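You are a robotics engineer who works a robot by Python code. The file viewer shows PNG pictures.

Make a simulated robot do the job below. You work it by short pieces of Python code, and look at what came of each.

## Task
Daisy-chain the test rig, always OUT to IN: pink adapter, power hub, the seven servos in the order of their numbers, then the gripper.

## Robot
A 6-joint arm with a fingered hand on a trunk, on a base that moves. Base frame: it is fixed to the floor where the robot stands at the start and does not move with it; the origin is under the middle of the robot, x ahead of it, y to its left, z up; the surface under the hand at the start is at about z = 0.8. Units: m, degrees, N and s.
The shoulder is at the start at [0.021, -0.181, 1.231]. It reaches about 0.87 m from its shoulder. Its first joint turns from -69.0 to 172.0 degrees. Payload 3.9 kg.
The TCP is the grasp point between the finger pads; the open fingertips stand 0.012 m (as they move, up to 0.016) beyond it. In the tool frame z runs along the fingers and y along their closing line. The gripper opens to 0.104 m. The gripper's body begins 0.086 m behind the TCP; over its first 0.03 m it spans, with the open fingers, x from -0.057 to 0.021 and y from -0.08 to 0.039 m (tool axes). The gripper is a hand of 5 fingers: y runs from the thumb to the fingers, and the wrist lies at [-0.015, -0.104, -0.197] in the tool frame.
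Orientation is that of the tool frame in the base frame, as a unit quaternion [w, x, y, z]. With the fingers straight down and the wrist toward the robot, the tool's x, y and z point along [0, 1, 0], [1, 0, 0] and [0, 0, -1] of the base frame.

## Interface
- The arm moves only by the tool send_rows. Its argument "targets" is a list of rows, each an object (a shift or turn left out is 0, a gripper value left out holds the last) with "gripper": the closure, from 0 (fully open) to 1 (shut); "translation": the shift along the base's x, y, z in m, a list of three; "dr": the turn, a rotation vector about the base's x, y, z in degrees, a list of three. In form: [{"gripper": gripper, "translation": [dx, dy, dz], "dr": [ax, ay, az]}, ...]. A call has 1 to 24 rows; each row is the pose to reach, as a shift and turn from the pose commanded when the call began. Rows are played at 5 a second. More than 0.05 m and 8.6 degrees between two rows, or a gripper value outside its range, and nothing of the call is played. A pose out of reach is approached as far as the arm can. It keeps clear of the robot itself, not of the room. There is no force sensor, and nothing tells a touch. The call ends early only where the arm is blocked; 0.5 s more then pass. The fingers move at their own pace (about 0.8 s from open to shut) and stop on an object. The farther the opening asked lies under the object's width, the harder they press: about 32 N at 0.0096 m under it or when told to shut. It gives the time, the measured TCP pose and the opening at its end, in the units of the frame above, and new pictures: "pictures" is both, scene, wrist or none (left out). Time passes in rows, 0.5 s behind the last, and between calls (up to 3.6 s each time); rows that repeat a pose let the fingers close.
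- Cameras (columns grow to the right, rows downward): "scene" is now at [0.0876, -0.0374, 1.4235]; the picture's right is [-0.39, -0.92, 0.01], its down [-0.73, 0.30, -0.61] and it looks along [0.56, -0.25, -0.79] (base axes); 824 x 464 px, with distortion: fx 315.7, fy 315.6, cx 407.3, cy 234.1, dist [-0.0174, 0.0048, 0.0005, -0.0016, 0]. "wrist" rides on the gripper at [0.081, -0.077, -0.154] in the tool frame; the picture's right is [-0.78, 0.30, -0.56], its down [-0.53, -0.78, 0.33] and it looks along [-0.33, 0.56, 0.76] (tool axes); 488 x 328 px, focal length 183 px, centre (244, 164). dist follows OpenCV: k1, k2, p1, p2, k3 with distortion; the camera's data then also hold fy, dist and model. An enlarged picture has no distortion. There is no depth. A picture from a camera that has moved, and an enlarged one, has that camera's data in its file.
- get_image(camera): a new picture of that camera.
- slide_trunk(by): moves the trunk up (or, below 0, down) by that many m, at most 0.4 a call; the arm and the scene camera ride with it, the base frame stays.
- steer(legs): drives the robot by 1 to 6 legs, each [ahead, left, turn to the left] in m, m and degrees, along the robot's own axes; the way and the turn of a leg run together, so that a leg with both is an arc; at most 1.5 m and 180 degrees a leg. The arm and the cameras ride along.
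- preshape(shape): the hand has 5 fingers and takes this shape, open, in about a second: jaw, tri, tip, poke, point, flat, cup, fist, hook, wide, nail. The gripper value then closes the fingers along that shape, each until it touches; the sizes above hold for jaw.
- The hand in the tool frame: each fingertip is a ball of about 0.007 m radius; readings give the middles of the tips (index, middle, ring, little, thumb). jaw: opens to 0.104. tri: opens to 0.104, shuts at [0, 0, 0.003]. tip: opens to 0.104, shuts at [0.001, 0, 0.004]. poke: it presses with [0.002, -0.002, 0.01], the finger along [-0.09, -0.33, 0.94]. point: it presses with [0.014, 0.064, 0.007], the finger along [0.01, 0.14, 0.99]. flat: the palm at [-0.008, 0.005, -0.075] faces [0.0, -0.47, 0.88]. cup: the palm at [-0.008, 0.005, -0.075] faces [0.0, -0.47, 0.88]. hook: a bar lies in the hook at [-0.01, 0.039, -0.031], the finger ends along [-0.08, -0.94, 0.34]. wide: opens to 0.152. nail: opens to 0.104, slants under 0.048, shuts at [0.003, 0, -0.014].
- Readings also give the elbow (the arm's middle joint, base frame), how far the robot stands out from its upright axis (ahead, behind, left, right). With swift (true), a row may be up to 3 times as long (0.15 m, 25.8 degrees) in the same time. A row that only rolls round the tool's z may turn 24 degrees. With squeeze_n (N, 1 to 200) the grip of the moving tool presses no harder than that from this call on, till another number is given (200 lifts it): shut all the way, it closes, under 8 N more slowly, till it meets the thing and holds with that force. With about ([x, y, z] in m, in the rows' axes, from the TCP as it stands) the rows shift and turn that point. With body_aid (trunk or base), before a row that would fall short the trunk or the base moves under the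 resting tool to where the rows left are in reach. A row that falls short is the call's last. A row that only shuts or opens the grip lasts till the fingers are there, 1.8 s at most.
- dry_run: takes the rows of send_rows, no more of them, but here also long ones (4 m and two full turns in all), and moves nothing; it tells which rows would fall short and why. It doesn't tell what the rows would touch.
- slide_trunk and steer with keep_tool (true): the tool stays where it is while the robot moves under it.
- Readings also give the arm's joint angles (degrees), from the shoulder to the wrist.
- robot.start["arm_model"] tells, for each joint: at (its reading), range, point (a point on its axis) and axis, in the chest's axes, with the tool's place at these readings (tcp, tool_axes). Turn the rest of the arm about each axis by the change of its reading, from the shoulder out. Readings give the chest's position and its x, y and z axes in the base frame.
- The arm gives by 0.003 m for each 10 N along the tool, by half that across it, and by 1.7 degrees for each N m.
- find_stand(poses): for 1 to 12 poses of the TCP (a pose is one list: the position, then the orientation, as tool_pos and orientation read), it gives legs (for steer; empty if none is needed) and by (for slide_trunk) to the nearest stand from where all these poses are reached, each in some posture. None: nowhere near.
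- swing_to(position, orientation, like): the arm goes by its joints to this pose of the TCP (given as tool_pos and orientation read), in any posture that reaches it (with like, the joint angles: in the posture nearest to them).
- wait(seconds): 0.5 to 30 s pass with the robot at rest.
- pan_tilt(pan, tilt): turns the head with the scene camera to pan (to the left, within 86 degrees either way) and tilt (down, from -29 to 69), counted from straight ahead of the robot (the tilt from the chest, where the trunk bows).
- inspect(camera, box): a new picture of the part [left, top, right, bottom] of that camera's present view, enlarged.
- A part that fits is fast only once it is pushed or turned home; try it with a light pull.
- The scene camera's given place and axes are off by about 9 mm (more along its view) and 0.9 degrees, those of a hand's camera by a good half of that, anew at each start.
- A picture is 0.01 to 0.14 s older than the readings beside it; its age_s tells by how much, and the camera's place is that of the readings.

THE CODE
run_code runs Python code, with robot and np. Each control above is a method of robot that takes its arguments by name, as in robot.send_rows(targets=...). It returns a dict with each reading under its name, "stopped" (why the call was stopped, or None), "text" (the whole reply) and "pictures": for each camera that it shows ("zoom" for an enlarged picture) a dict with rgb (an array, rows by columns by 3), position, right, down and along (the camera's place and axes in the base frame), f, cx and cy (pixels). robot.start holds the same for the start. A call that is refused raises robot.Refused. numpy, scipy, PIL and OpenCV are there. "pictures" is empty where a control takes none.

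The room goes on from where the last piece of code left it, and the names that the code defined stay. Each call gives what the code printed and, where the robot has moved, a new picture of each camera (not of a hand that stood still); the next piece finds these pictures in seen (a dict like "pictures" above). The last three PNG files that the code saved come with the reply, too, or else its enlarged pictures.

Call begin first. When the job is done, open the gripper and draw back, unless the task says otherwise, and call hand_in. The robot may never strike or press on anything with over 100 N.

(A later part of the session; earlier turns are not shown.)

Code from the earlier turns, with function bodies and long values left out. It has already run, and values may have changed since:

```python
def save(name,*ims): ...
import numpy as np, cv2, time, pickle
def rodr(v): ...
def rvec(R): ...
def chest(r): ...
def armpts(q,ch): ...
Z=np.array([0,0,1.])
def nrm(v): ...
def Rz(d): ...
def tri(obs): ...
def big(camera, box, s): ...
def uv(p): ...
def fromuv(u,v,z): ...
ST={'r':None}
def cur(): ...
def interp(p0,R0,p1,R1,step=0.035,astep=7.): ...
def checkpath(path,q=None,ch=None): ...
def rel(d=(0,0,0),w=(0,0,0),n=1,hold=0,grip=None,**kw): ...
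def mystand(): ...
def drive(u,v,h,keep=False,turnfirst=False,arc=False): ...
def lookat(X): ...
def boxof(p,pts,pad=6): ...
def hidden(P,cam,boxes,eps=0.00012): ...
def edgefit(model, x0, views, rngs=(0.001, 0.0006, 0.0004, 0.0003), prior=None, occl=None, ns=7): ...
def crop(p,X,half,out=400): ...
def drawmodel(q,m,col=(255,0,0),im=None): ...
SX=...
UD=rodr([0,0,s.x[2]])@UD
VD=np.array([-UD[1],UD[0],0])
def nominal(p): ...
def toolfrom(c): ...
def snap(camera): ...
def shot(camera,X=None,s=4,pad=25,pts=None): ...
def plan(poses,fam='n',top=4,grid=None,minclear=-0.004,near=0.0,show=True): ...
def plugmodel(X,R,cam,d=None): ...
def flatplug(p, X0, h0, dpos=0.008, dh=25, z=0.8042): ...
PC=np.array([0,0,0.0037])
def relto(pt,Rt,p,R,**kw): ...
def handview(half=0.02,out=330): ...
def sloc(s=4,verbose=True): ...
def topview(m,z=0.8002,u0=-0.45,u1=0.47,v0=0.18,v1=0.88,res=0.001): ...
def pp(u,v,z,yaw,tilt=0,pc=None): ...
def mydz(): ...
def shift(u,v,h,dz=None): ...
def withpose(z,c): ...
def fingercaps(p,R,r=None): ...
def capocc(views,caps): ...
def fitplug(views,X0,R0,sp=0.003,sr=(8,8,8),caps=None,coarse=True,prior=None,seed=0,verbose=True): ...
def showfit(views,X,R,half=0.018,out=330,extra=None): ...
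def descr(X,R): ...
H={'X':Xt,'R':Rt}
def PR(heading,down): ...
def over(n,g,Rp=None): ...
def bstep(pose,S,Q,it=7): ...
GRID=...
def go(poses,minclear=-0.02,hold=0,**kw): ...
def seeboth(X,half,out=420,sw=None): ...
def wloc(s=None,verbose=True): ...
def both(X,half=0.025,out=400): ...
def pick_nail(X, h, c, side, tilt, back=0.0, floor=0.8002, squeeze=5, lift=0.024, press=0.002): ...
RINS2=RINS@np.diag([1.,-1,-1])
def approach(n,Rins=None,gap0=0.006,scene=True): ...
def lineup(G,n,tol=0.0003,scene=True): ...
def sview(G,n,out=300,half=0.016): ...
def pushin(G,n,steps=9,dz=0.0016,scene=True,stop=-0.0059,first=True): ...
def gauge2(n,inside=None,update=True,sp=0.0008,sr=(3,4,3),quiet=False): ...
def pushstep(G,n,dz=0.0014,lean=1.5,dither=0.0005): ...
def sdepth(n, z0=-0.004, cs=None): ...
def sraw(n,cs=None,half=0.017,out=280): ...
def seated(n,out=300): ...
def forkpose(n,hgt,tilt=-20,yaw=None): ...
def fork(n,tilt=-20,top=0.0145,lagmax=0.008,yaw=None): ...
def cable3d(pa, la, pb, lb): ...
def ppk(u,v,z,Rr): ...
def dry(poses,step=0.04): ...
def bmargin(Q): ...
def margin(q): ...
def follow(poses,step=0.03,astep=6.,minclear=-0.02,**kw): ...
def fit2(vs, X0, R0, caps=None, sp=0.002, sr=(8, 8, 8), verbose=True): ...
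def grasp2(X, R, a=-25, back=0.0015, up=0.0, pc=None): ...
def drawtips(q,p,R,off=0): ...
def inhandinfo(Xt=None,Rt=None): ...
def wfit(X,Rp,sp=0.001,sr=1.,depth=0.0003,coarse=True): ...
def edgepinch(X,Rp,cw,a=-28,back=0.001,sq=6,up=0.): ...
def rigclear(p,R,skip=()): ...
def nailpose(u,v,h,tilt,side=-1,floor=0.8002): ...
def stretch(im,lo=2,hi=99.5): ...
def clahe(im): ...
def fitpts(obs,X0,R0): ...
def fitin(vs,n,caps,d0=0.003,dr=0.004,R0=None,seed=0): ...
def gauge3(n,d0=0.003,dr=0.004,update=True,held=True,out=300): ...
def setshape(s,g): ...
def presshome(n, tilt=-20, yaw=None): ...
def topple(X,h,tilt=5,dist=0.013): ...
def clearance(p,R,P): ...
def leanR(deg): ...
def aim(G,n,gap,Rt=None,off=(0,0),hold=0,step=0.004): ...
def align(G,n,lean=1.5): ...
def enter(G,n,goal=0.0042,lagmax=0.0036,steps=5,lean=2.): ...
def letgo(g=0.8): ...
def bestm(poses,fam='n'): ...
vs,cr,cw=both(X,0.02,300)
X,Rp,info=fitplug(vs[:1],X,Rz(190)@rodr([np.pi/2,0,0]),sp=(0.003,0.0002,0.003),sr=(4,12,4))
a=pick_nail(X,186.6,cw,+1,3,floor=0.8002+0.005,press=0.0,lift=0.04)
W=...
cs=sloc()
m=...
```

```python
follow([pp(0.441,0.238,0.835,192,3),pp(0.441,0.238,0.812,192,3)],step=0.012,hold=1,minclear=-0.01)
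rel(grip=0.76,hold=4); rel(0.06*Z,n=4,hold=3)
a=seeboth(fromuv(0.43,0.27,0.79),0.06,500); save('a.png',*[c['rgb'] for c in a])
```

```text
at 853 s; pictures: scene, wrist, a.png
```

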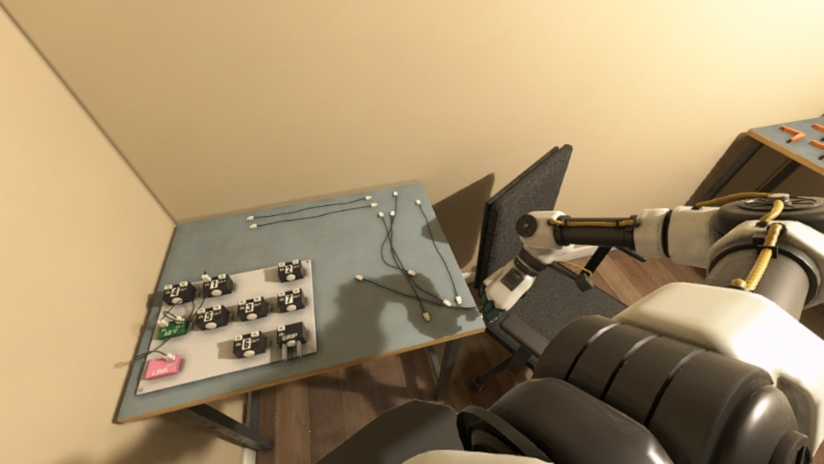

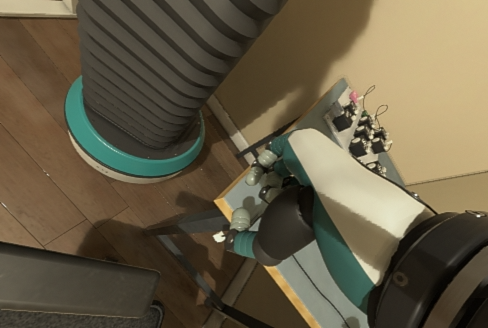

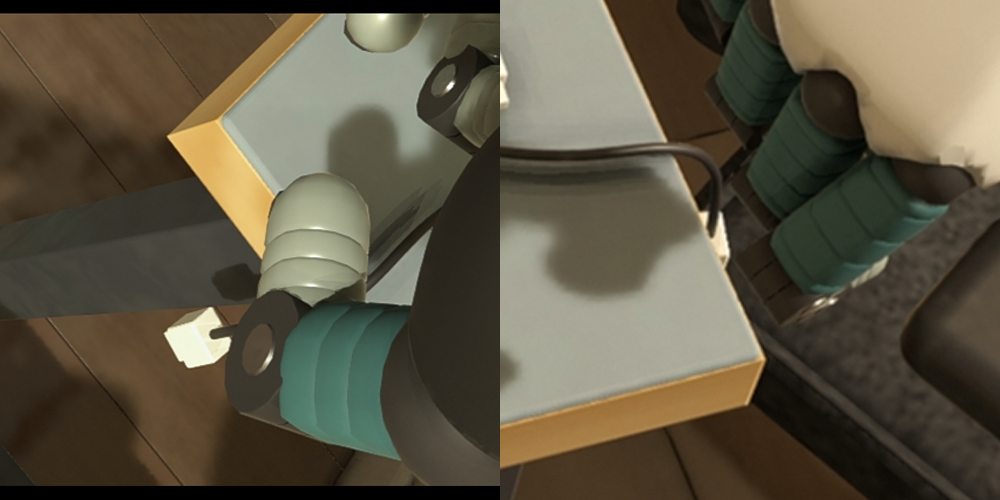

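```python
go([pp(0.40,0.26,0.93,170,3),pp(0.40,0.27,0.90,100,3),pp(0.43,0.29,0.87,70,-5)],m0=12)
setshape('tip',0.76)
_=plan([cur(),pp(0.44,0.285,0.77,65,-15,PC)],top=4,grid=[g for g in GRID if g[0]>0.26])
```

```text
route [('shift', (0.2, -0.24, 10.0, 0.1)), ('move', 0, 20, 32)] end q [-8, 28, 0, 102, 8, -61, 42] (0.077, 'wrist-chair')
stand (0.199, -0.242, 9.6) 0.1 tool moved mm [0.  1.3 0.4] J [7.6, 43.2, 0.0, 85.0, 80.0, -94.1, -94.1]
feasible 67
   (43, (0.28, -0.28, 20.0, 0.1), [[-7, 27, 0, 101, 2, -64, 52], [-9, 24, 0, 86, 2, -42, 60]], (0.013, 'thumb-table'))
   (41, (0.32, -0.28, 20.0, 0.1), [[-2, 19, 0, 99, -3, -67, 48], [-6, 19, 0, 85, -3, -45, 59]], (0.013, 'thumb-table'))
   (38, (0.32, -0.28, 30.0, 0.1), [[-17, 35, 0, 106, 2, -64, 69], [-19, 29, 0, 89, -4, -42, 79]], (0.013, 'thumb-table'))
   (37, (0.28, -0.28, 30.0, 0.1), [[-26, 45, 0, 106, 6, -58, 78], [-24, 35, 0, 89, -2, -38, 83]], (0.013, 'thumb-table'))
at 865 s; pictures: scene, wrist
```

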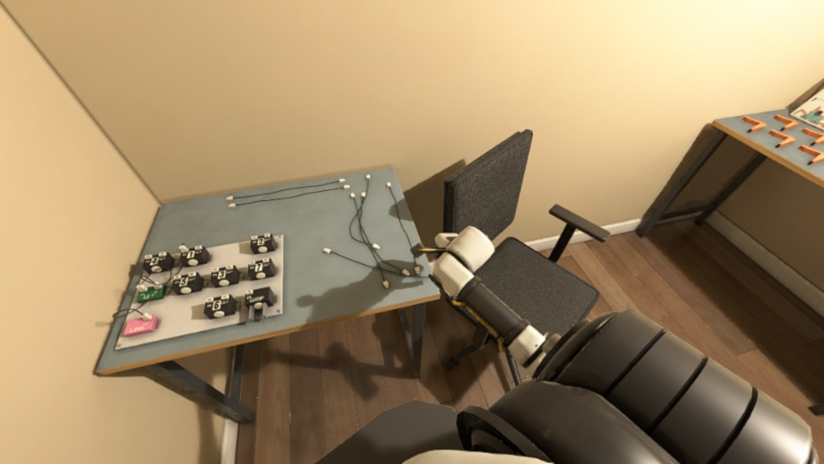

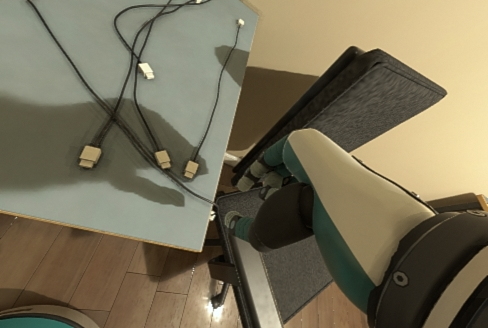

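```python
shift(0.29,-0.27,22,0.1); follow([pp(0.43,0.29,0.87,79,30,PC)],hold=2); lookat(fromuv(0.25,0.35,0.8))
Xe=fromuv(0.438,0.285,0.772); vs,cr,cw=both(Xe,0.035,500); save('a.png',*[c['rgb'] for c in cr])
```

```text
stand (0.292, -0.271, 22.5) 0.099 tool moved mm [ 0.1 -2.  -0.2] J [-11.3, 29.1, 0.0, 104.9, 1.5, -65.0, 56.6]
loc [None, (27, 0.07)]
at 871 s; pictures: scene, wrist, a.png
```

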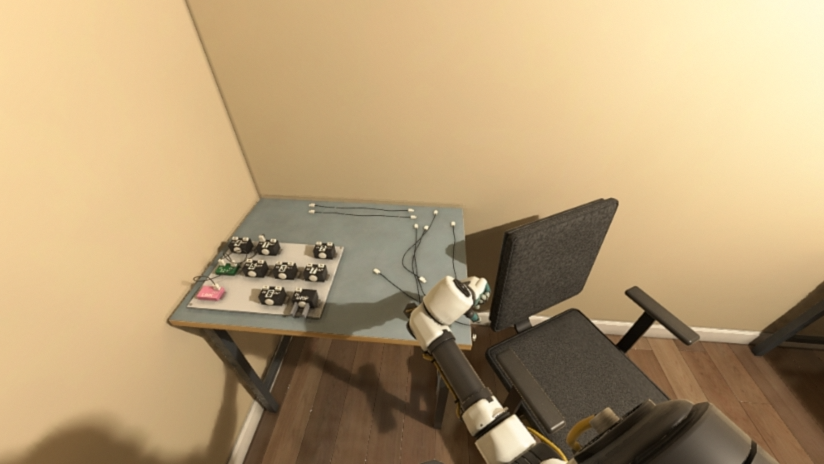

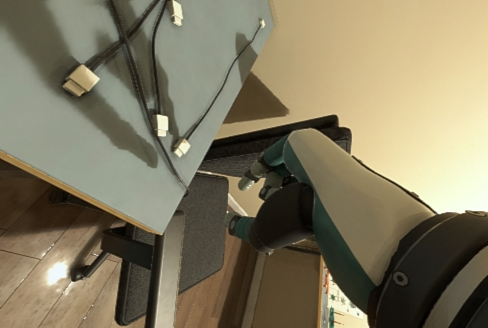

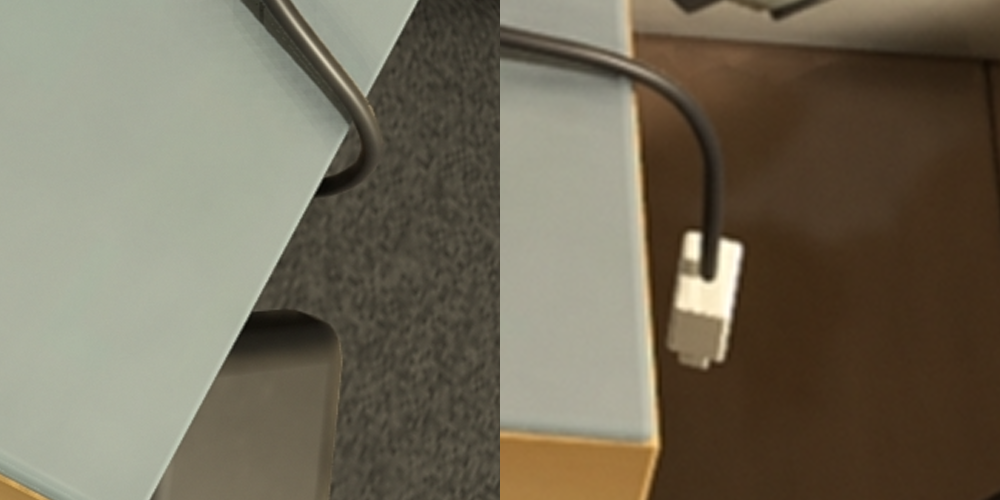

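```python
vS=vs[1]; cS=cr[1]
follow([pp(0.455,0.275,0.83,68,-20,PC)],hold=2)
cw=nominal(snap('wrist')); vW=withpose(shot('wrist',Xe,s=6,pad=5),cw); cW=crop(vW,Xe,0.035,500); save('a.png',cW['rgb']); print(clearance(*cur(),armpts(np.array(ST['r']['joint angles']),chest(ST['r']))))
```

```text
(0.073, 'thumb-table')
at 873 s; pictures: scene, wrist, a.png
```

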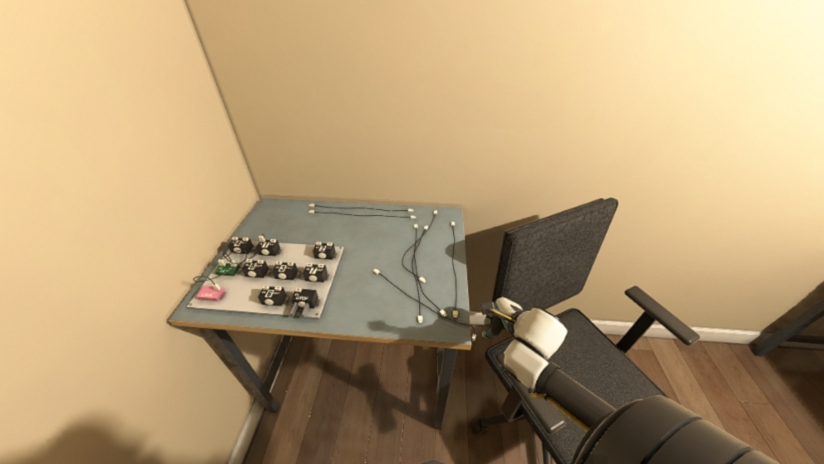

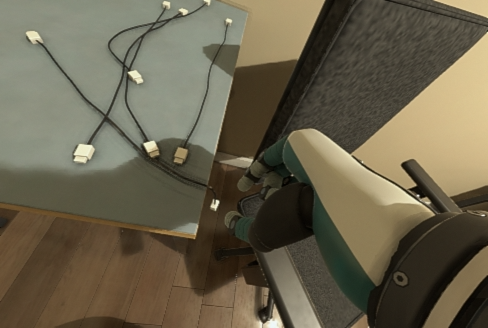

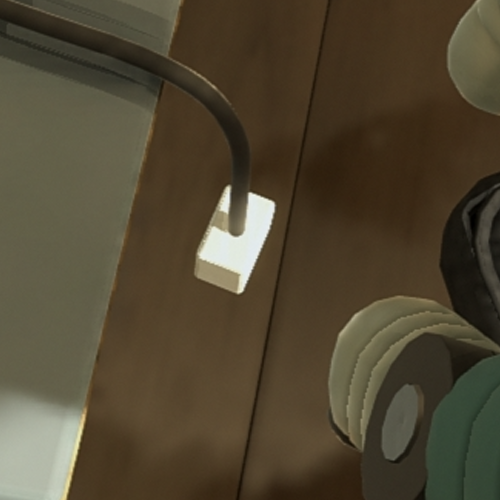

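```python
cs=sloc(verbose=False); offs=[]
for X0,h0 in [(fromuv(0.285,0.30,0.8042),172),(fromuv(0.38,0.324,0.8042),169)]:
    Xa,ha,_=flatplug(withpose(shot('wrist',X0,s=6,pad=5),cw),X0,h0); Xb,hb,_=flatplug(withpose(shot('scene',X0,s=6,pad=5),cs),Xa,ha,0.005,8); offs.append(Xb-Xa)
o=np.mean(offs,0); print(np.round(uv(np.array(offs))*1000,1))
v0=dict(vW); v0['position']=vW['position']+o; c0=dict(cW); c0['position']=cW['position']+o
T,res=tri([(c0,236,230),(cS,209,273)]); print(uv(T),res)
X,Rp,info=fitplug([v0,vS],T-0.007*Z,PR(-110,90),sp=0.0015,sr=(12,12,12)); print(descr(X,Rp),np.round(uv(Rp.T),2))
Xw,Rw,info=fitplug([v0],X,Rp,sp=0.004,sr=(1,1,1),coarse=False); print(descr(Xw,Rw))
save('a.png',showfit([v0,vS],X,Rp,0.02,400))
```

```text
plug [286.7 305.7 804.2] heading 177.0 {'n': 83, 'vis': 103, 'inl': 62, 'med': 0.41}
plug [284.6 302.2 804.2] heading 176.4 {'n': 107, 'vis': 107, 'inl': 94, 'med': 0.26}
plug [381.7 329.6 804.2] heading 166.9 {'n': 100, 'vis': 106, 'inl': 92, 'med': 0.22}
plug [379.6 326.5 804.2] heading 166.3 {'n': 106, 'vis': 108, 'inl': 91, 'med': 0.26}
[[-2.  -3.5  0. ]
 [-2.2 -3.   0. ]]
[0.4342 0.2885 0.7596] [0. 0.]
fit {'n': 127, 'vis': 154, 'inl': 92, 'med': 0.35} shift [1.4  1.33 0.6 ] [ 1.1 -1.8  5.6] sd [0.22 0.09 0.03 0.36 0.35 0.18]
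plug uv [435.  289.7 751.2] heading -38.7 pitchdown 84.1 roll 5.6 [[ 0.05  0.09 -0.99]
 [ 0.18  0.98  0.1 ]
 [ 0.98 -0.18  0.03]]
fit {'n': 58, 'vis': 72, 'inl': 48, 'med': 0.25} shift [-2.43 -0.54  0.11] [-0.1  1.   0.1] sd [1.15 0.26 0.04 0.3  0.41 0.19]
plug uv [434.9 288.9 753.5] heading -28.6 pitchdown 84.2 roll 5.7
at 873 s; pictures: a.png
```

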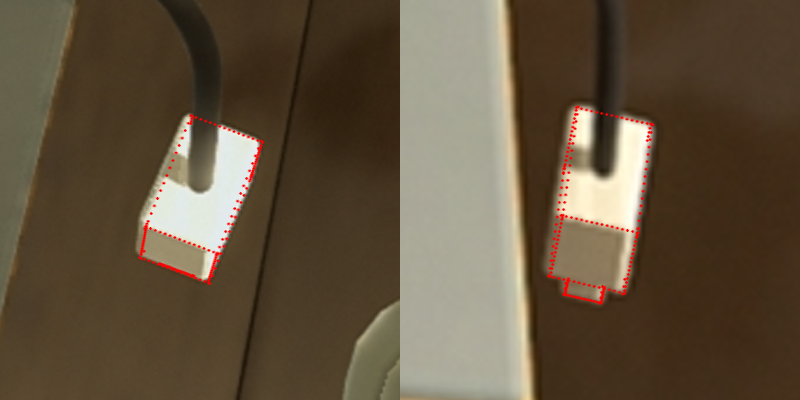

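```python
Xn=fromuv(0.435,0.2893,0.752)-o; pg,Rg=grasp2(Xn,Rp,-24,0.0); print(checkpath(interp(*cur(),pg,Rg)))
p,R=toolfrom(cw); relto(pg+0.022*Rp[:,2]+0.02*Z,Rg,p,R,step=0.015,hold=0); cw=nominal(snap('wrist'))
src=open('lib20.py').read().replace("    H['X']=R.T@(X2-p); H['R']=R.T@Rp\n","    H['X']=R.T@(X2-p); H['R']=R.T@Rp\n    if not close: return a_\n").replace("sq=6,up=0.)","sq=6,up=0.,close=True)")
open('lib20.py','w').write(src); exec(src)
a=edgepinch(Xn,Rp,cw,-24,back=0.0,close=False)
p,R=toolfrom(nominal(snap('wrist'))); X=p+R@H['X']; q=crop(withpose(shot('scene',X,s=6,pad=5),sloc(verbose=False)),X+o,0.03,450)
save('a.png',a,drawmodel(q,plugmodel(X+o,Rp,q['position']),im=drawtips(q,p,R,o)))
```

```text
{'ok': True, 'n': 3, 'q': array([-14.,  25.,   0.,  81.,  -2., -24.,  67.]), 'margin': np.float64(45.3), 'clear': (0.01, 'thumb-table'), 'jump': np.float64(8.0)}
err [ 0.   0.4 -0.4] [0.5 0.3 0.3] 57 76
at 877 s; pictures: scene, wrist, a.png
```

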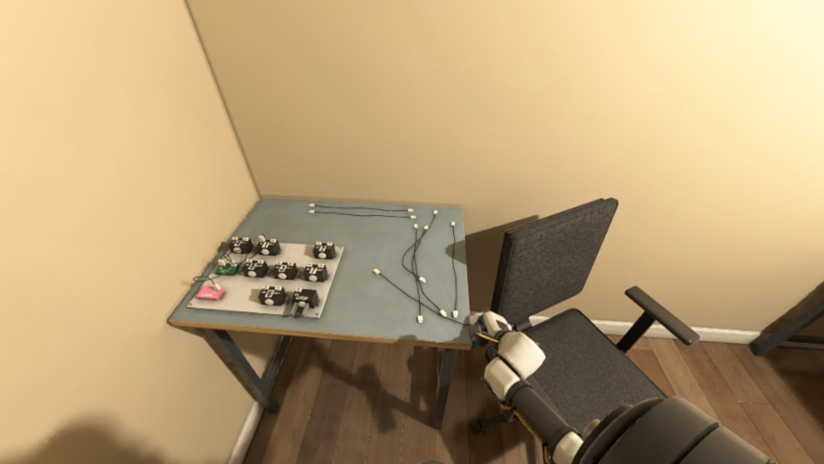

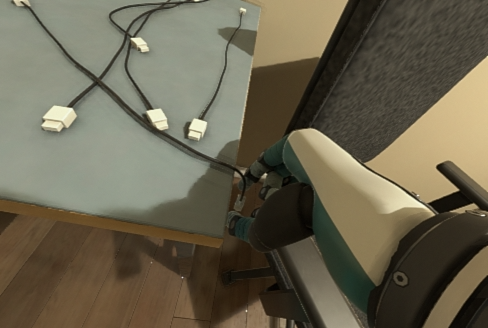

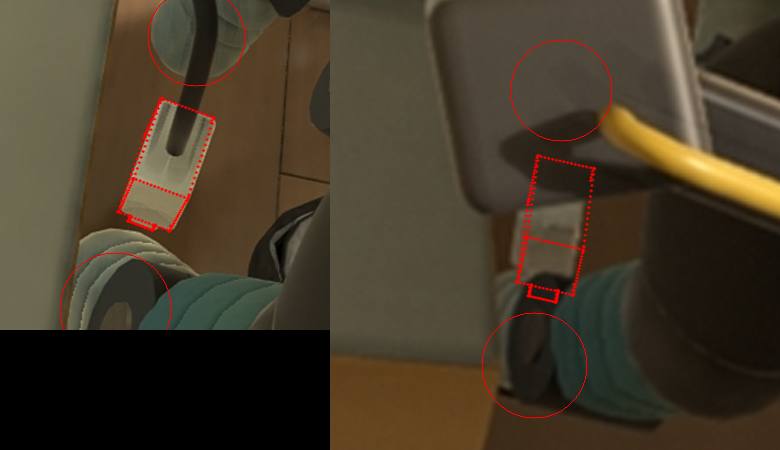

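```python
v=nominal(shot('wrist',X,s=6,pad=5)); p,R=toolfrom(v); X2,R2,info=fitplug([v],X,Rp,sp=0.004,sr=(2,2,2),coarse=False,caps=fingercaps(p,R)); inhandinfo(R.T@(X2-p),R.T@R2); inhandinfo()
d=np.clip(0.5*(X2-X)@Rp[:,0],-0.001,0.001); print(d)
r=rel(d*Rp[:,0],grip=1.0,hold=4,squeeze_n=5.5); print(r['grip_width'])
r=rel(0.015*UD+0.07*Z,n=5,hold=0); 
follow([pp(0.44,0.285,0.87,75,25,PC)],hold=2); print(ST['r']['grip_width'])
def remeasure(o=0,sp=0.0015,sr=(7,7,7),show=True):
    cw=wloc(verbose=False)
    if cw['loc'] is None: cw=dict(cw); cw['position']=cw['position']+o
    p,R=toolfrom(cw); X=p+R@H['X']; vs=[withpose(shot('wrist',X,s=6,pad=5),cw),withpose(shot('scene',X,s=6,pad=5),sloc(verbose=False))]; best=None
    for dx,da in [(0,0),(0.002,-4),(0.004,-8)]:
        R0=R@rodr([0,np.radians(da),0])@H['R']; X_,R_,info=fitplug(vs,X+dx*R0[:,0],R0,sp=sp,sr=sr,caps=fingercaps(p,R),verbose=False); sc=info['inl']/max(info['vis'],1)-0.3*info['med']
        if best is None or sc>best[0]: best=(sc,X_,R_,info)
    _,X,Rp,info=best; H['X'],H['R']=R.T@(X-p),R.T@Rp; print(info); inhandinfo()
    return dict(tip=X+Rp@[0.013,0,0],X=X,Rp=Rp,p=p,R=R,vs=vs,q=info['inl']/max(info['vis'],1),im=np.concatenate([showfit(vs,X,Rp,0.018,330),clahe(crop(vs[1],X,0.018,330)['rgb'])],1))
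G=remeasure(o); save('a.png',G['im'])
```

```text
fit {'n': 68, 'vis': 76, 'inl': 54, 'med': 0.15} shift [-0.04 -0.01  0.01] [ 1.5 -1.1  0.5] sd [0.87 0.35 0.06 0.13 0.13 0.31]
in tool [-0.4 -0.3  3.4] a -25.5 yaw 1.0 roll -1.7 | tips in plug frame [ 0.  19.2 -2.1] [ -1.  -20.3   0.4] w 0.0274
in tool [-0.4 -0.3  3.5] a -24.4 yaw 0.5 roll -0.2 | tips in plug frame [-0.2 19.2 -1.6] [ -0.9 -20.4  -0.1] w 0.0274
-2.1093776868925123e-05
0.0102
0.0102
{'n': 56, 'vis': 76, 'inl': 42, 'med': 0.38}
in tool [-1.   1.4  5.2] a -28.6 yaw 6.3 roll 1.5 | tips in plug frame [-0.5  9.9 -0.9] [ -4.6 -13.5   0.1] w 0.0102
at 883 s; pictures: scene, wrist, a.png
```

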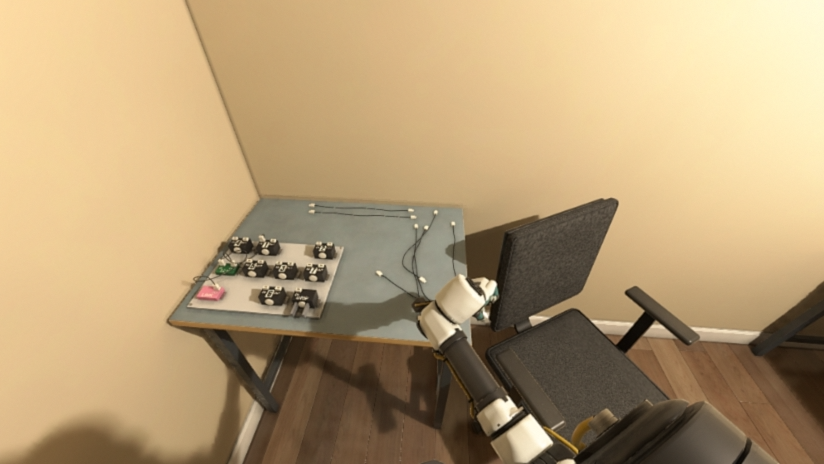

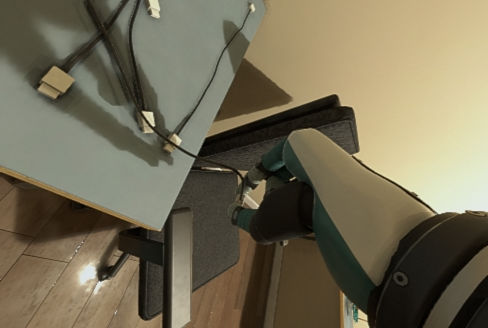

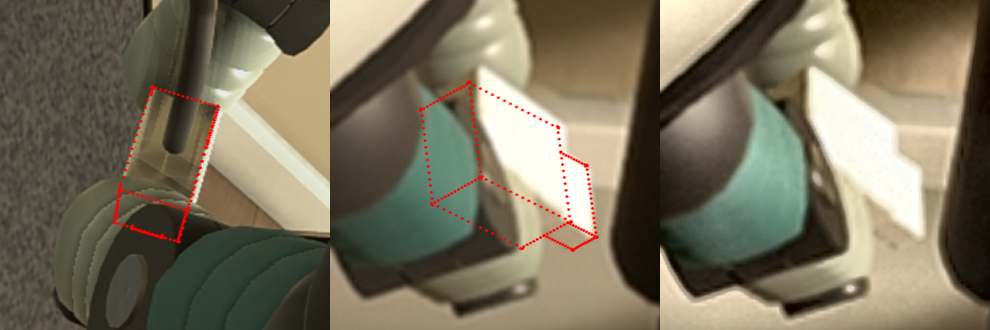

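```python
src='''
def runfrom(a,s,q,poses):
    mm=99; cl=(9,'')
    for b in poses:
        for pose in interp(a[0],a[1],b[0],b[1],0.03,7):
            Q,m=bstep(pose,np.array([s],float),q[None]); q=Q[0]; mm=min(mm,m[0])
        a=b
    return mm,q,a
def bestshift(P1,P2,grid,top=3):
    # one shift between the pose lists P1 and P2
    s=np.array(list(mystand())+[mydz()]); m1,q,a=runfrom(cur(),s,np.array(ST['r']['joint angles'],float),P1); G=np.array(grid,float)
    Q=np.tile(q,(len(G),1)); M=np.full(len(G),99.); up=G[:,3]>s[3]
    for t in np.linspace(0,1,16)[1:]:
        tb=np.where(up,np.clip((t-0.2)/0.8,0,1),np.clip(t/0.8,0,1)); tz=np.where(up,np.clip(t/0.2,0,1),np.clip((t-0.8)/0.2,0,1))
        S=np.tile(s,(len(G),1)); S[:,:3]+=(G[:,:3]-s[:3])*tb[:,None]; S[:,3]+=(G[:,3]-s[3])*tz
        Q,m=bstep(a,S,Q,5); M=np.minimum(M,m)
    M2=np.full(len(G),99.)
    for b in P2:
        for pose in interp(a[0],a[1],b[0],b[1],0.03,7):
            Q,m=bstep(pose,G,Q); M2=np.minimum(M2,m)
        a=b
    sc=np.minimum(np.minimum(M+5,M2),25)+0.3*np.minimum(m,35); k=np.argsort(-sc)[:top]
    for i in k: print('first %.0f'%m1,tuple(np.round(G[i],2).tolist()),'shift %.0f after %.0f end %.0f'%(M[i],M2[i],m[i]),np.round(Q[i]).astype(int).tolist())
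    return tuple(G[k[0]])
def remeasure(o=0,sp=0.0015,sr=(7,7,7),show=True):
    cw=wloc(verbose=False)
    if cw['loc'] is None: cw=dict(cw); cw['position']=cw['position']+o
    p,R=toolfrom(cw); X=p+R@H['X']; vs=[withpose(shot('wrist',X,s=6,pad=5),cw),withpose(shot('scene',X,s=6,pad=5),sloc(verbose=False))]; best=None
    for dx,da in [(0,0),(0.002,-4),(0.004,-8)]:
        R0=R@rodr([0,np.radians(da),0])@H['R']; X_,R_,info=fitplug(vs,X+dx*R0[:,0],R0,sp=sp,sr=sr,caps=fingercaps(p,R),verbose=False); sc=info['inl']/max(info['vis'],1)-0.3*info['med']
        if best is None or sc>best[0]: best=(sc,X_,R_,info)
    _,X,Rp,info=best; H['X'],H['R']=R.T@(X-p),R.T@Rp; print(info); inhandinfo()
    return dict(tip=X+Rp@[0.013,0,0],X=X,Rp=Rp,p=p,R=R,vs=vs,q=info['inl']/max(info['vis'],1),im=np.concatenate([showfit(vs,X,Rp,0.018,330),clahe(crop(vs[1],X,0.018,330)['rgb'])],1))
'''
open('lib28.py','w').write(src); exec(src)
H['R']=rodr([0,np.radians(-26),0])@np.array([[0,0,-1.],[0,1,0],[1,0,0]]); H['X']=np.array([-0.0005,0.0005,0.0045]); inhandinfo()
n='1O'
P1_=[pp(0.36,0.36,1.0,95,30,PC),pp(0.2,0.47,1.15,125,30,PC),pp(0.15,0.52,1.18,140,30,PC)]
P2_=[pp(-0.03,0.74,1.19,165,30,PC),pp(-0.04,0.74,1.13,165,30,PC),pp(-0.13,0.62,1.06,169,15,PC),pp(-0.19,0.54,0.97,169,-10,PC),over(n,0.035,RINS2)]
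LG=[g for g in GRID if g[0]<=0.13 and g[3]<0.05]
bestshift(P1_,P2_+[over(n,-0.004,RINS2)],LG,6)
```

```text
in tool [-0.5  0.5  4.5] a -26.0 yaw 0.0 roll 0.0 | tips in plug frame [-0.7 10.7 -1.1] [ -2.2 -13.    0.4] w 0.0102
first 26 (0.04, -0.04, 60.0, 0.01) shift -1 after -1 end 44 [7, 61, 0, 82, 99, -68, -25]
first 26 (0.08, -0.04, 60.0, -0.08) shift -1 after -1 end 37 [16, 67, 0, 90, 101, -71, -13]
first 26 (0.08, -0.04, 60.0, 0.01) shift -1 after -1 end 40 [17, 52, 0, 77, 88, -75, -23]
first 26 (0.12, -0.04, 60.0, 0.01) shift -1 after -1 end 35 [27, 44, 0, 70, 79, -80, -24]
first 26 (0.12, -0.04, 70.0, 0.01) shift -1 after -1 end 38 [3, 66, 0, 77, 105, -61, -24]
first 26 (0.12, -0.08, 70.0, 0.01) shift -1 after -1 end 35 [16, 61, 0, 63, 99, -71, -31]
at 883 s; pictures: none, as the robot has not moved
```

```python
follow(P1_,step=0.04,astep=8); print(ST['r']['grip_width'],ST['r']['joint angles'])
r=drive(0.10,-0.06,22,arc=True); print(mystand(),uv(cur()[0]),r['grip_width'])
bestshift([],P2_+[over(n,-0.004,RINS2)],LG,4)
a=seeboth(fromuv(-0.05,0.68,0.85),0.14,500); save('a.png',a[0]['rgb'],a[1]['rgb'],handview(out=400))
```

```text
0.0102 [68.1, 3.6, 0.0, 51.4, -1.2, -72.7, -40.7]
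(0.103, -0.056, 22.2) [-0.0387  0.7311  1.1809] 0.0102
first 99 (0.08, -0.08, 50.0, 0.01) shift 23 after 23 end 26 [47, 33, 0, 49, 66, -89, -39]
first 99 (0.12, -0.04, 50.0, 0.01) shift 18 after 19 end 27 [43, 28, 0, 58, 63, -88, -31]
first 99 (0.12, -0.12, 60.0, -0.08) shift 21 after 18 end 22 [52, 48, 0, 53, 76, -93, -31]
first 99 (0.0, -0.04, 40.0, 0.01) shift 18 after 18 end 21 [36, 29, 0, 71, 68, -94, -32]
at 891 s; pictures: scene, wrist, a.png
```

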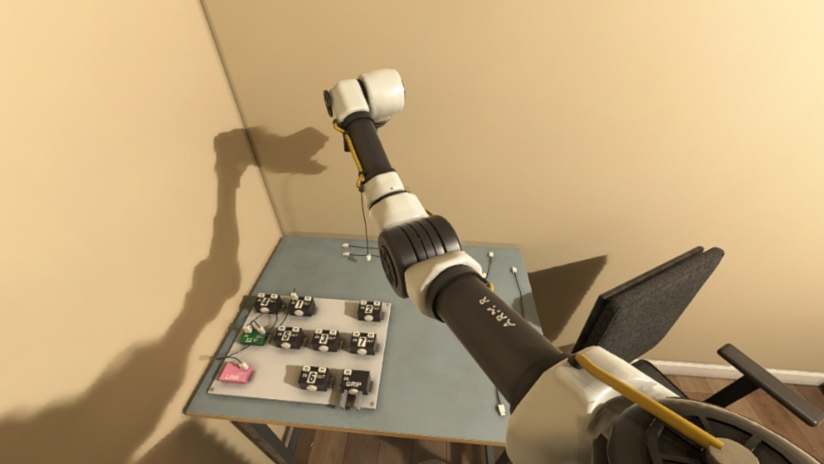

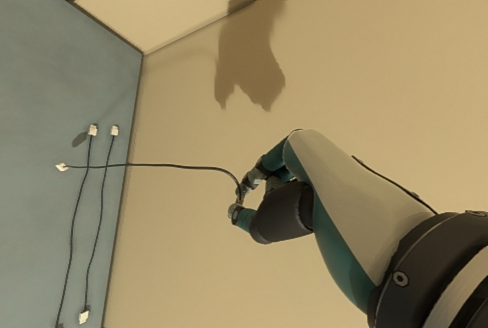

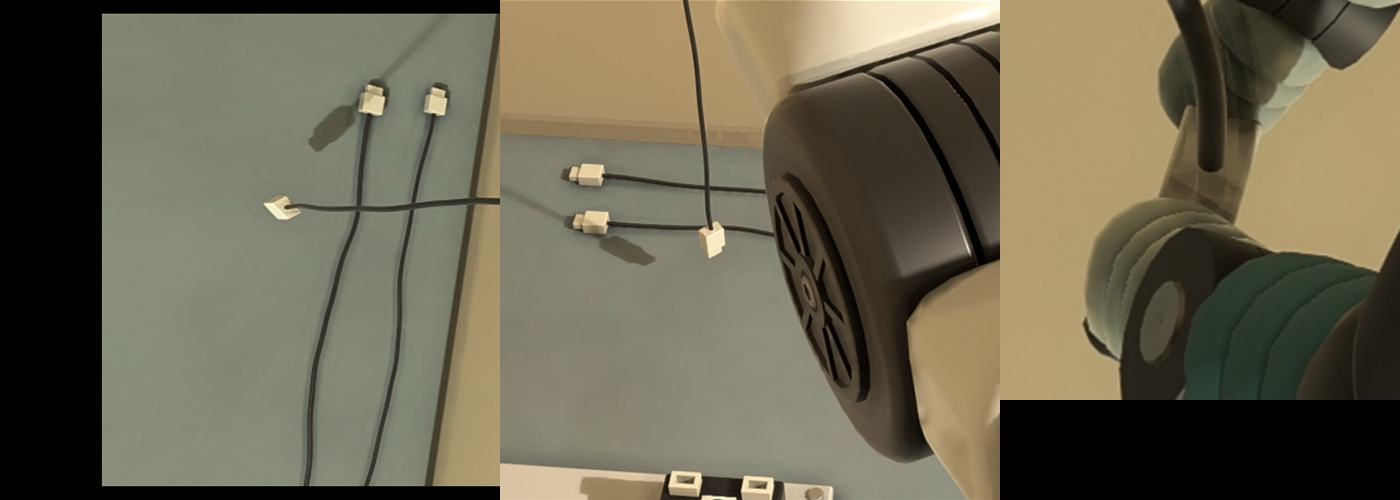

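```python
shift(0.08,-0.08,52,0.01)
follow(P2_[1:],step=0.035,astep=7,hold=2); lookat(SX[n]+0.05*UD-0.05*VD)
G=remeasure(); save('a.png',G['im']); save('b.png',*[c['rgb'] for c in seeboth(SX[n]+0.02*Z-0.01*VD,0.11,550)])
```

```text
stand (0.081, -0.08, 51.6) 0.011 tool moved mm [-1.2 -2.   0.8] J [51.4, 56.4, 0.0, 83.0, 30.5, -91.9, -24.9]
{'n': 61, 'vis': 82, 'inl': 55, 'med': 0.23}
in tool [-2.7  0.8  7. ] a -29.4 yaw 3.2 roll 2.8 | tips in plug frame [-3.4 10.6 -1.3] [ -6.2 -13.   -0.8] w 0.0102
at 902 s; pictures: scene, wrist, a.png, b.png
```

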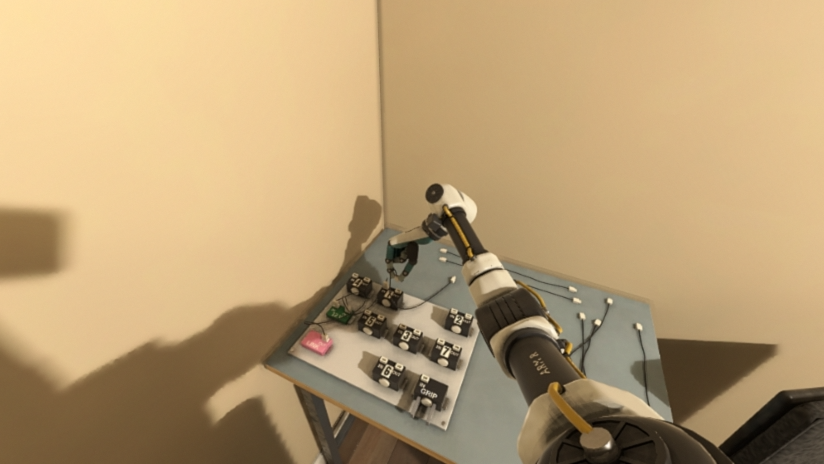

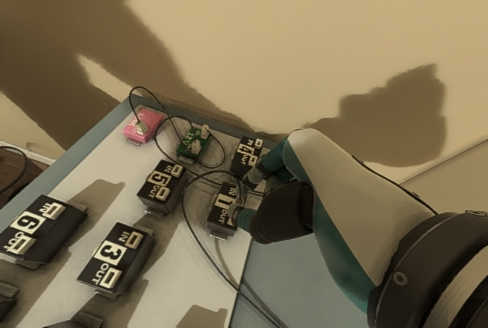

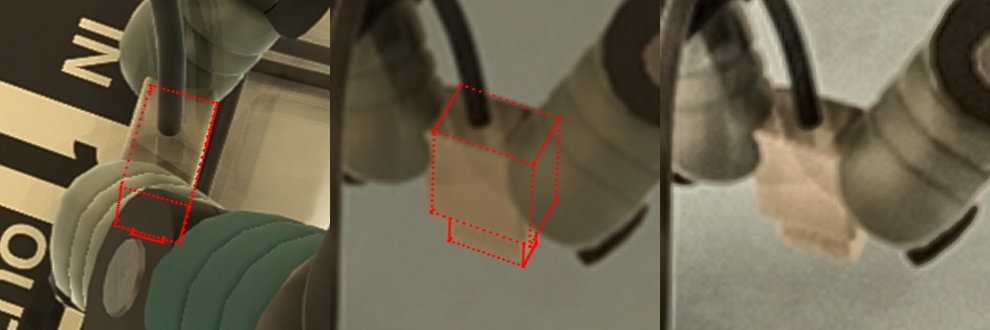

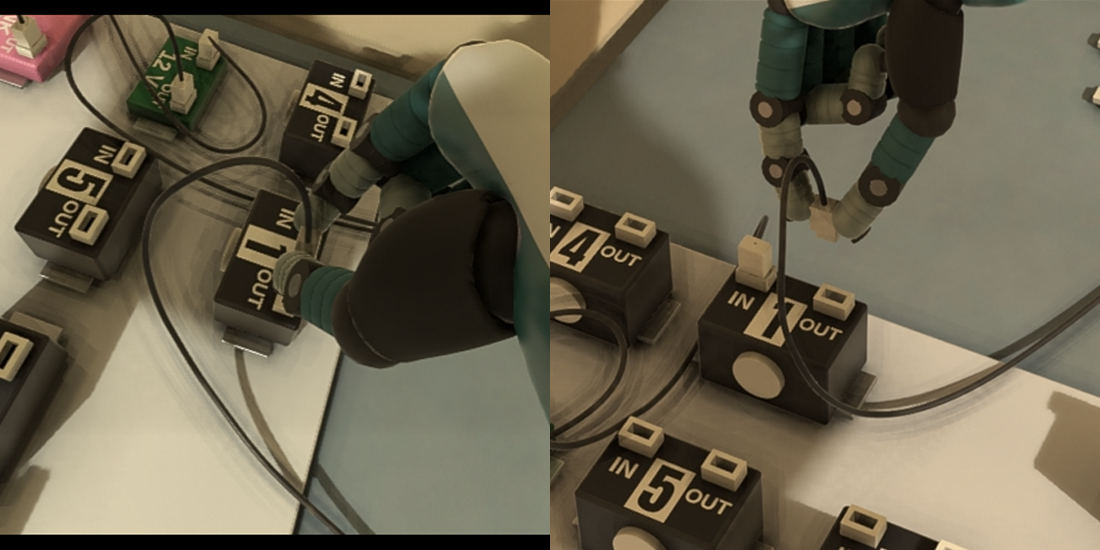

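```python
aim(G,n,0.005,leanR(1.5),step=0.012,hold=1); G=gauge2(n,sp=0.001); a=G['im']
G=align(G,n); b=G['im']; G=enter(G,n,goal=0.0036,steps=4); inhandinfo(); save('a.png',G['seq']); save('b.png',b,G['im'])
```

```text
1O nose [0.06 2.24 5.89] rot [ 1.8  0.5 -0.1] loc [14, 27] q 0.72 w 0.0102
1O nose [ 0.   -1.35  1.79] rot [ 1.2  0.6 -0. ] loc [11, 27] q 0.63 w 0.0102
1O nose [-0.18 -0.35  0.94] rot [ 1.2  0.9 -0.1] loc [12, 27] q 0.67 w 0.0102
1O nose [-0.33  0.57  0.62] rot [ 1.2  0.9 -0.1] loc [12, 26] q 0.68 w 0.0102
1O nose [ 1.4  -1.95  1.03] rot [-5.9 -9.7 -1.5] loc [12, 26] q 0.65 w 0.0102
1O nose [ 0.82 -0.8   0.22] rot [ 1.4 -0.2  0.7] loc [13, 27] q 0.74 w 0.0102
1O nose [ 0.45 -0.37 -0.62] rot [-4.  -6.3 -1.5] loc [13, 27] q 0.58 w 0.0102
1O nose [ 0.59 -0.33 -0.68] rot [-3.9 -5.4 -1.2] loc [13, 27] q 0.63 w 0.0102
   lag 0.8
1O depth 0.9 rot [-0.2 -5.7 -0.6] q 0.60 w 0.0102 pinch [ 1.5 -1.2 17. ]
   lag 0.2
1O depth 1.4 rot [ 1.5 -2.3  2.4] q 0.61 w 0.0102 pinch [ 2.1 -1.9 16.3]
   lag 0.9
1O depth 0.8 rot [-2.  -0.6 -0.4] q 0.60 w 0.0102 pinch [ 2.1 -1.9 15.6]
   lag 1.8
1O depth 3.3 rot [ 2.3 -1.3  1.6] q 0.45 w 0.0103 pinch [ 2.  -2.4 14.6]
   lag 2.2
in tool [-2.7  1.2  7.6] a -23.2 yaw -7.4 roll 2.7 | tips in plug frame [-5.6  9.5 -1.6] [ -4.4 -13.9  -2.3] w 0.0103
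at 911 s; pictures: scene, wrist, a.png, b.png
```

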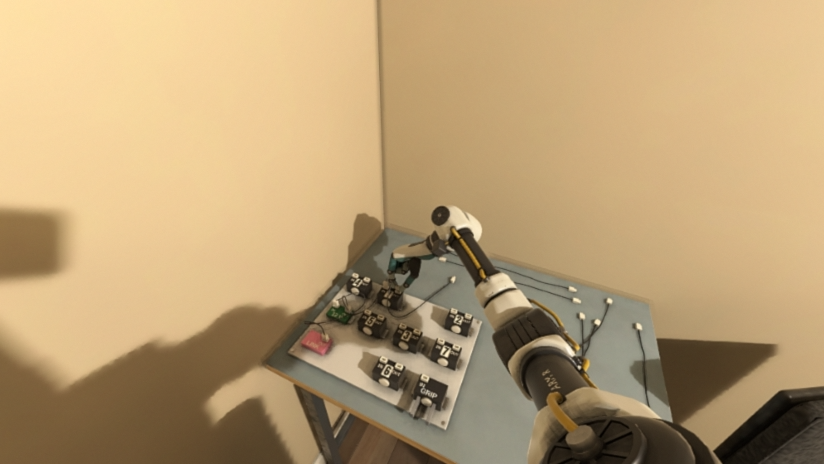

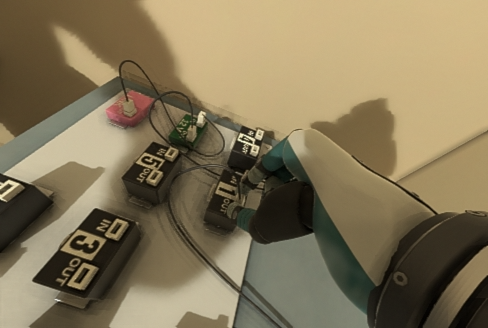

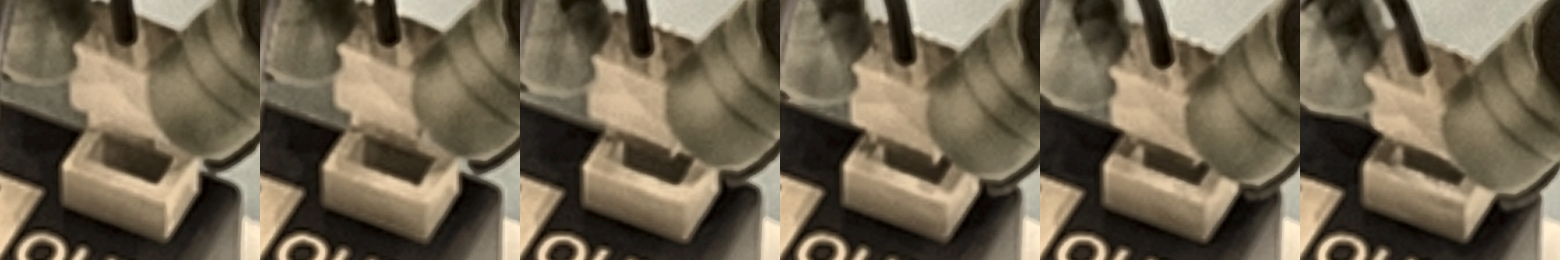

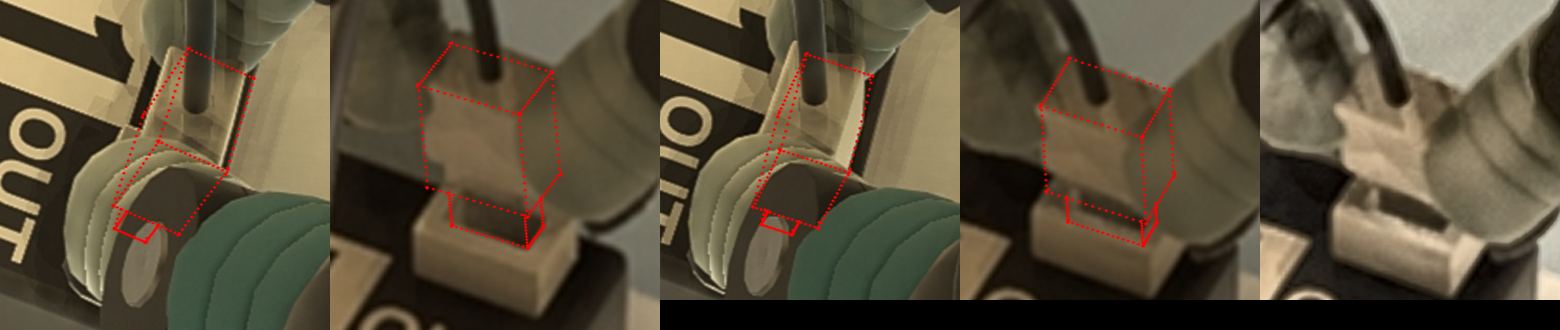

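```python
rel(0.016*Z,n=3,hold=0)
H['R']=rodr([0,np.radians(-42),0])@np.array([[0,0,-1.],[0,1,0],[1,0,0]]); H['X']=np.array([-0.002,0.001,0.006])
G=remeasure(sr=(7,10,7)); save('a.png',G['im'],clahe(crop(G['vs'][0],G['X'],0.018,330)['rgb']))
```

```text
{'n': 74, 'vis': 85, 'inl': 64, 'med': 0.21}
in tool [-2.5  2.2  6.9] a -31.5 yaw -1.6 roll 0.9 | tips in plug frame [-5.7  7.2 -0.5] [ -4.1 -15.   -0.3] w 0.0096
at 912 s; pictures: scene, wrist, a.png
```

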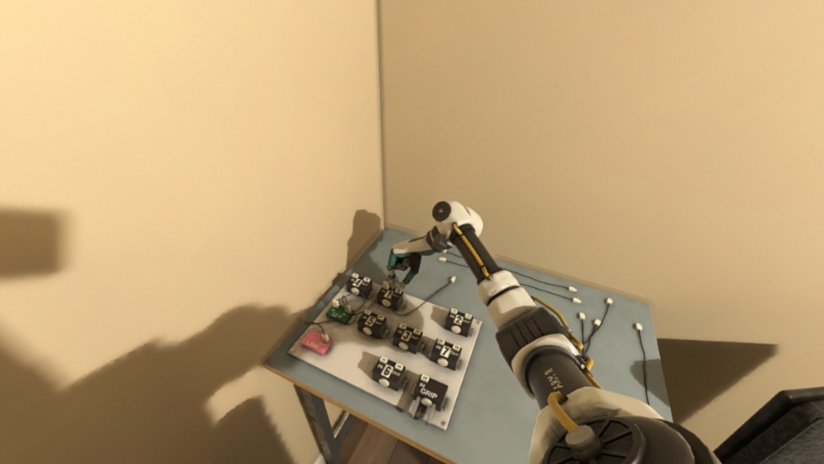

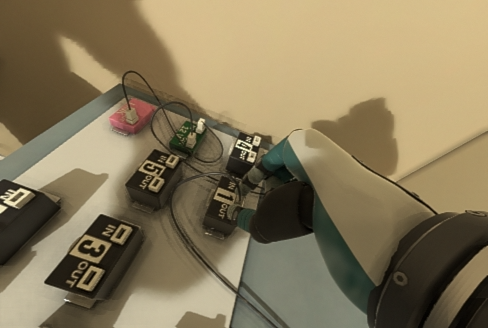

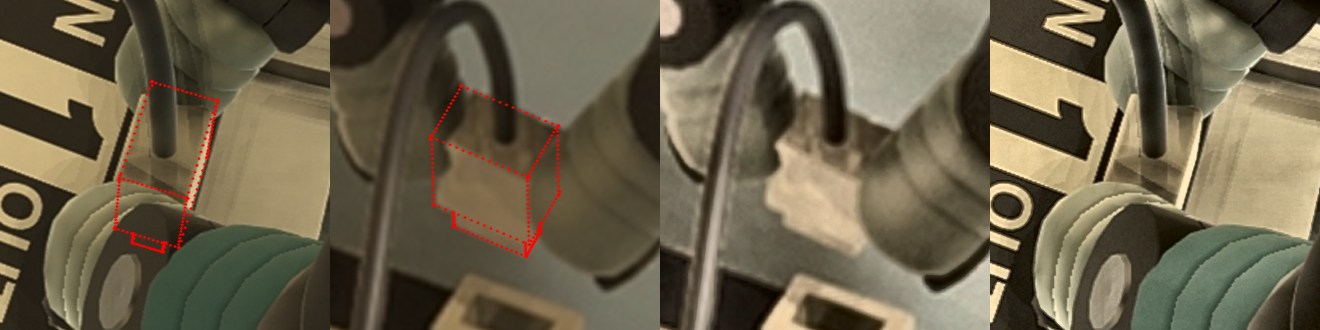

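```python
src='''
def track(n,sp=0.0003,sr=1.0,quiet=False,use_scene=True):
    cw=wloc(verbose=False); p,R=toolfrom(cw); X0=p+R@H['X']; R0=R@H['R']; caps=fingercaps(p,R)
    vs=[withpose(shot('wrist',X0,s=6,pad=5),cw),withpose(shot('scene',X0,s=6,pad=5),sloc(verbose=False))]; vv=vs if use_scene else vs[:1]
    occ0=capocc(vv,caps); sb=[([-0.0078,-0.0054,-0.008],[0.0078,0.0054,0.0006])]
    def occ(i,P):
        h=occ0(i,P)
        if i==1:   # leave out what is seen in front of the socket
            o=vs[1]['position']; far=P+nrm(P.mean(0)-o)*0.03; h|=hidden(uv(far-SX[n]),uv(o-SX[n]),sb,eps=0)
        return h
    S0=np.r_[[sp*1.5,sp,sp],np.radians([sr]*3)]
    mod=lambda y,i:plugmodel(X0+R0@y[:3],R0@rodr(y[3:]),vv[i]['position'])
    y,info=edgefit(mod,np.zeros(6),vv,rngs=(0.0005,0.0003,0.0003),prior=lambda y:np.tile(y/S0,6),occl=occ)
    X,Rp=X0+R0@y[:3],R0@rodr(y[3:]); tip=X+Rp@[0.013,0,0]; e=uv(tip-SX[n]); w=uv(np.degrees(rvec(Rp@RINS2.T)))
    G=dict(q=info['inl']/max(info['vis'],1),e=e,w=w,tip=tip,X=X,Rp=Rp,Rt=RINS2,p=p,R=R,vs=vs,S=SX[n],d=-e[2],slip=y)
    if not quiet: print(n,'nose',np.round(e*1000,2),'rot',np.round(w,1),'loc',[v['loc'] and v['loc']['n'] for v in vs],'q %.2f'%G['q'],'slip',np.round(y[:3]*1000,1),np.round(np.degrees(y[3:]),1))
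    H['X'],H['R']=R.T@(X-p),R.T@Rp
    qs=[crop(v,SX[n]+(0.006+max(e[2],0)*0.7)*Z,0.017,330) for v in vs]
    G['im']=np.concatenate([drawmodel(q,plugmodel(X,Rp,q['position'])) for q in qs]+[clahe(qs[1]['rgb'])],1)
    return G
def align(G,n,lean=1.5):
    if G['e'][2]>0.004: aim(G,n,0.0025,leanR(lean),hold=1,step=0.008); G=track(n)
    for k in range(6):
        assert G['q']>0.5,'poor fit'
        bad=np.abs(G['w']-[lean,0,0]).max()>2
        tip=G['tip']; G2=dict(G)
        if k>0 and not bad: G2['tip']=tip-0.25*(G['e'][0]*UD+G['e'][1]*VD)
        aim(G2,n,0.0015 if bad else 0.001,leanR(lean) if bad else None,hold=1); G=track(n)
        if np.abs(G['e'][:2]).max()<0.00028 and G['e'][2]>0.0001: break
    return G
'''
open('lib29.py','w').write(src); exec(src)
aim(G,n,0.010,leanR(1.5),step=0.008,hold=1); G=gauge2(n,sp=0.0008,sr=(3,3,3)); inhandinfo()
qs=[crop(v,G['X'],0.016,450) for v in G['vs']]; save('a.png',*[drawmodel(q,plugmodel(G['X'],G['Rp'],q['position']),im=clahe(q['rgb'])) for q in qs],clahe(qs[1]['rgb']))
```

```text
1O nose [-0.04  0.69  9.85] rot [ 1.7 -0.6 -0.5] loc [13, 27] q 0.74 w 0.0096
in tool [-2.5  2.1  6.8] a -31.8 yaw -2.2 roll 0.3 | tips in plug frame [-5.7  7.3 -0.6] [ -3.9 -14.9  -0.2] w 0.0096
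at 913 s; pictures: scene, wrist, a.png
```

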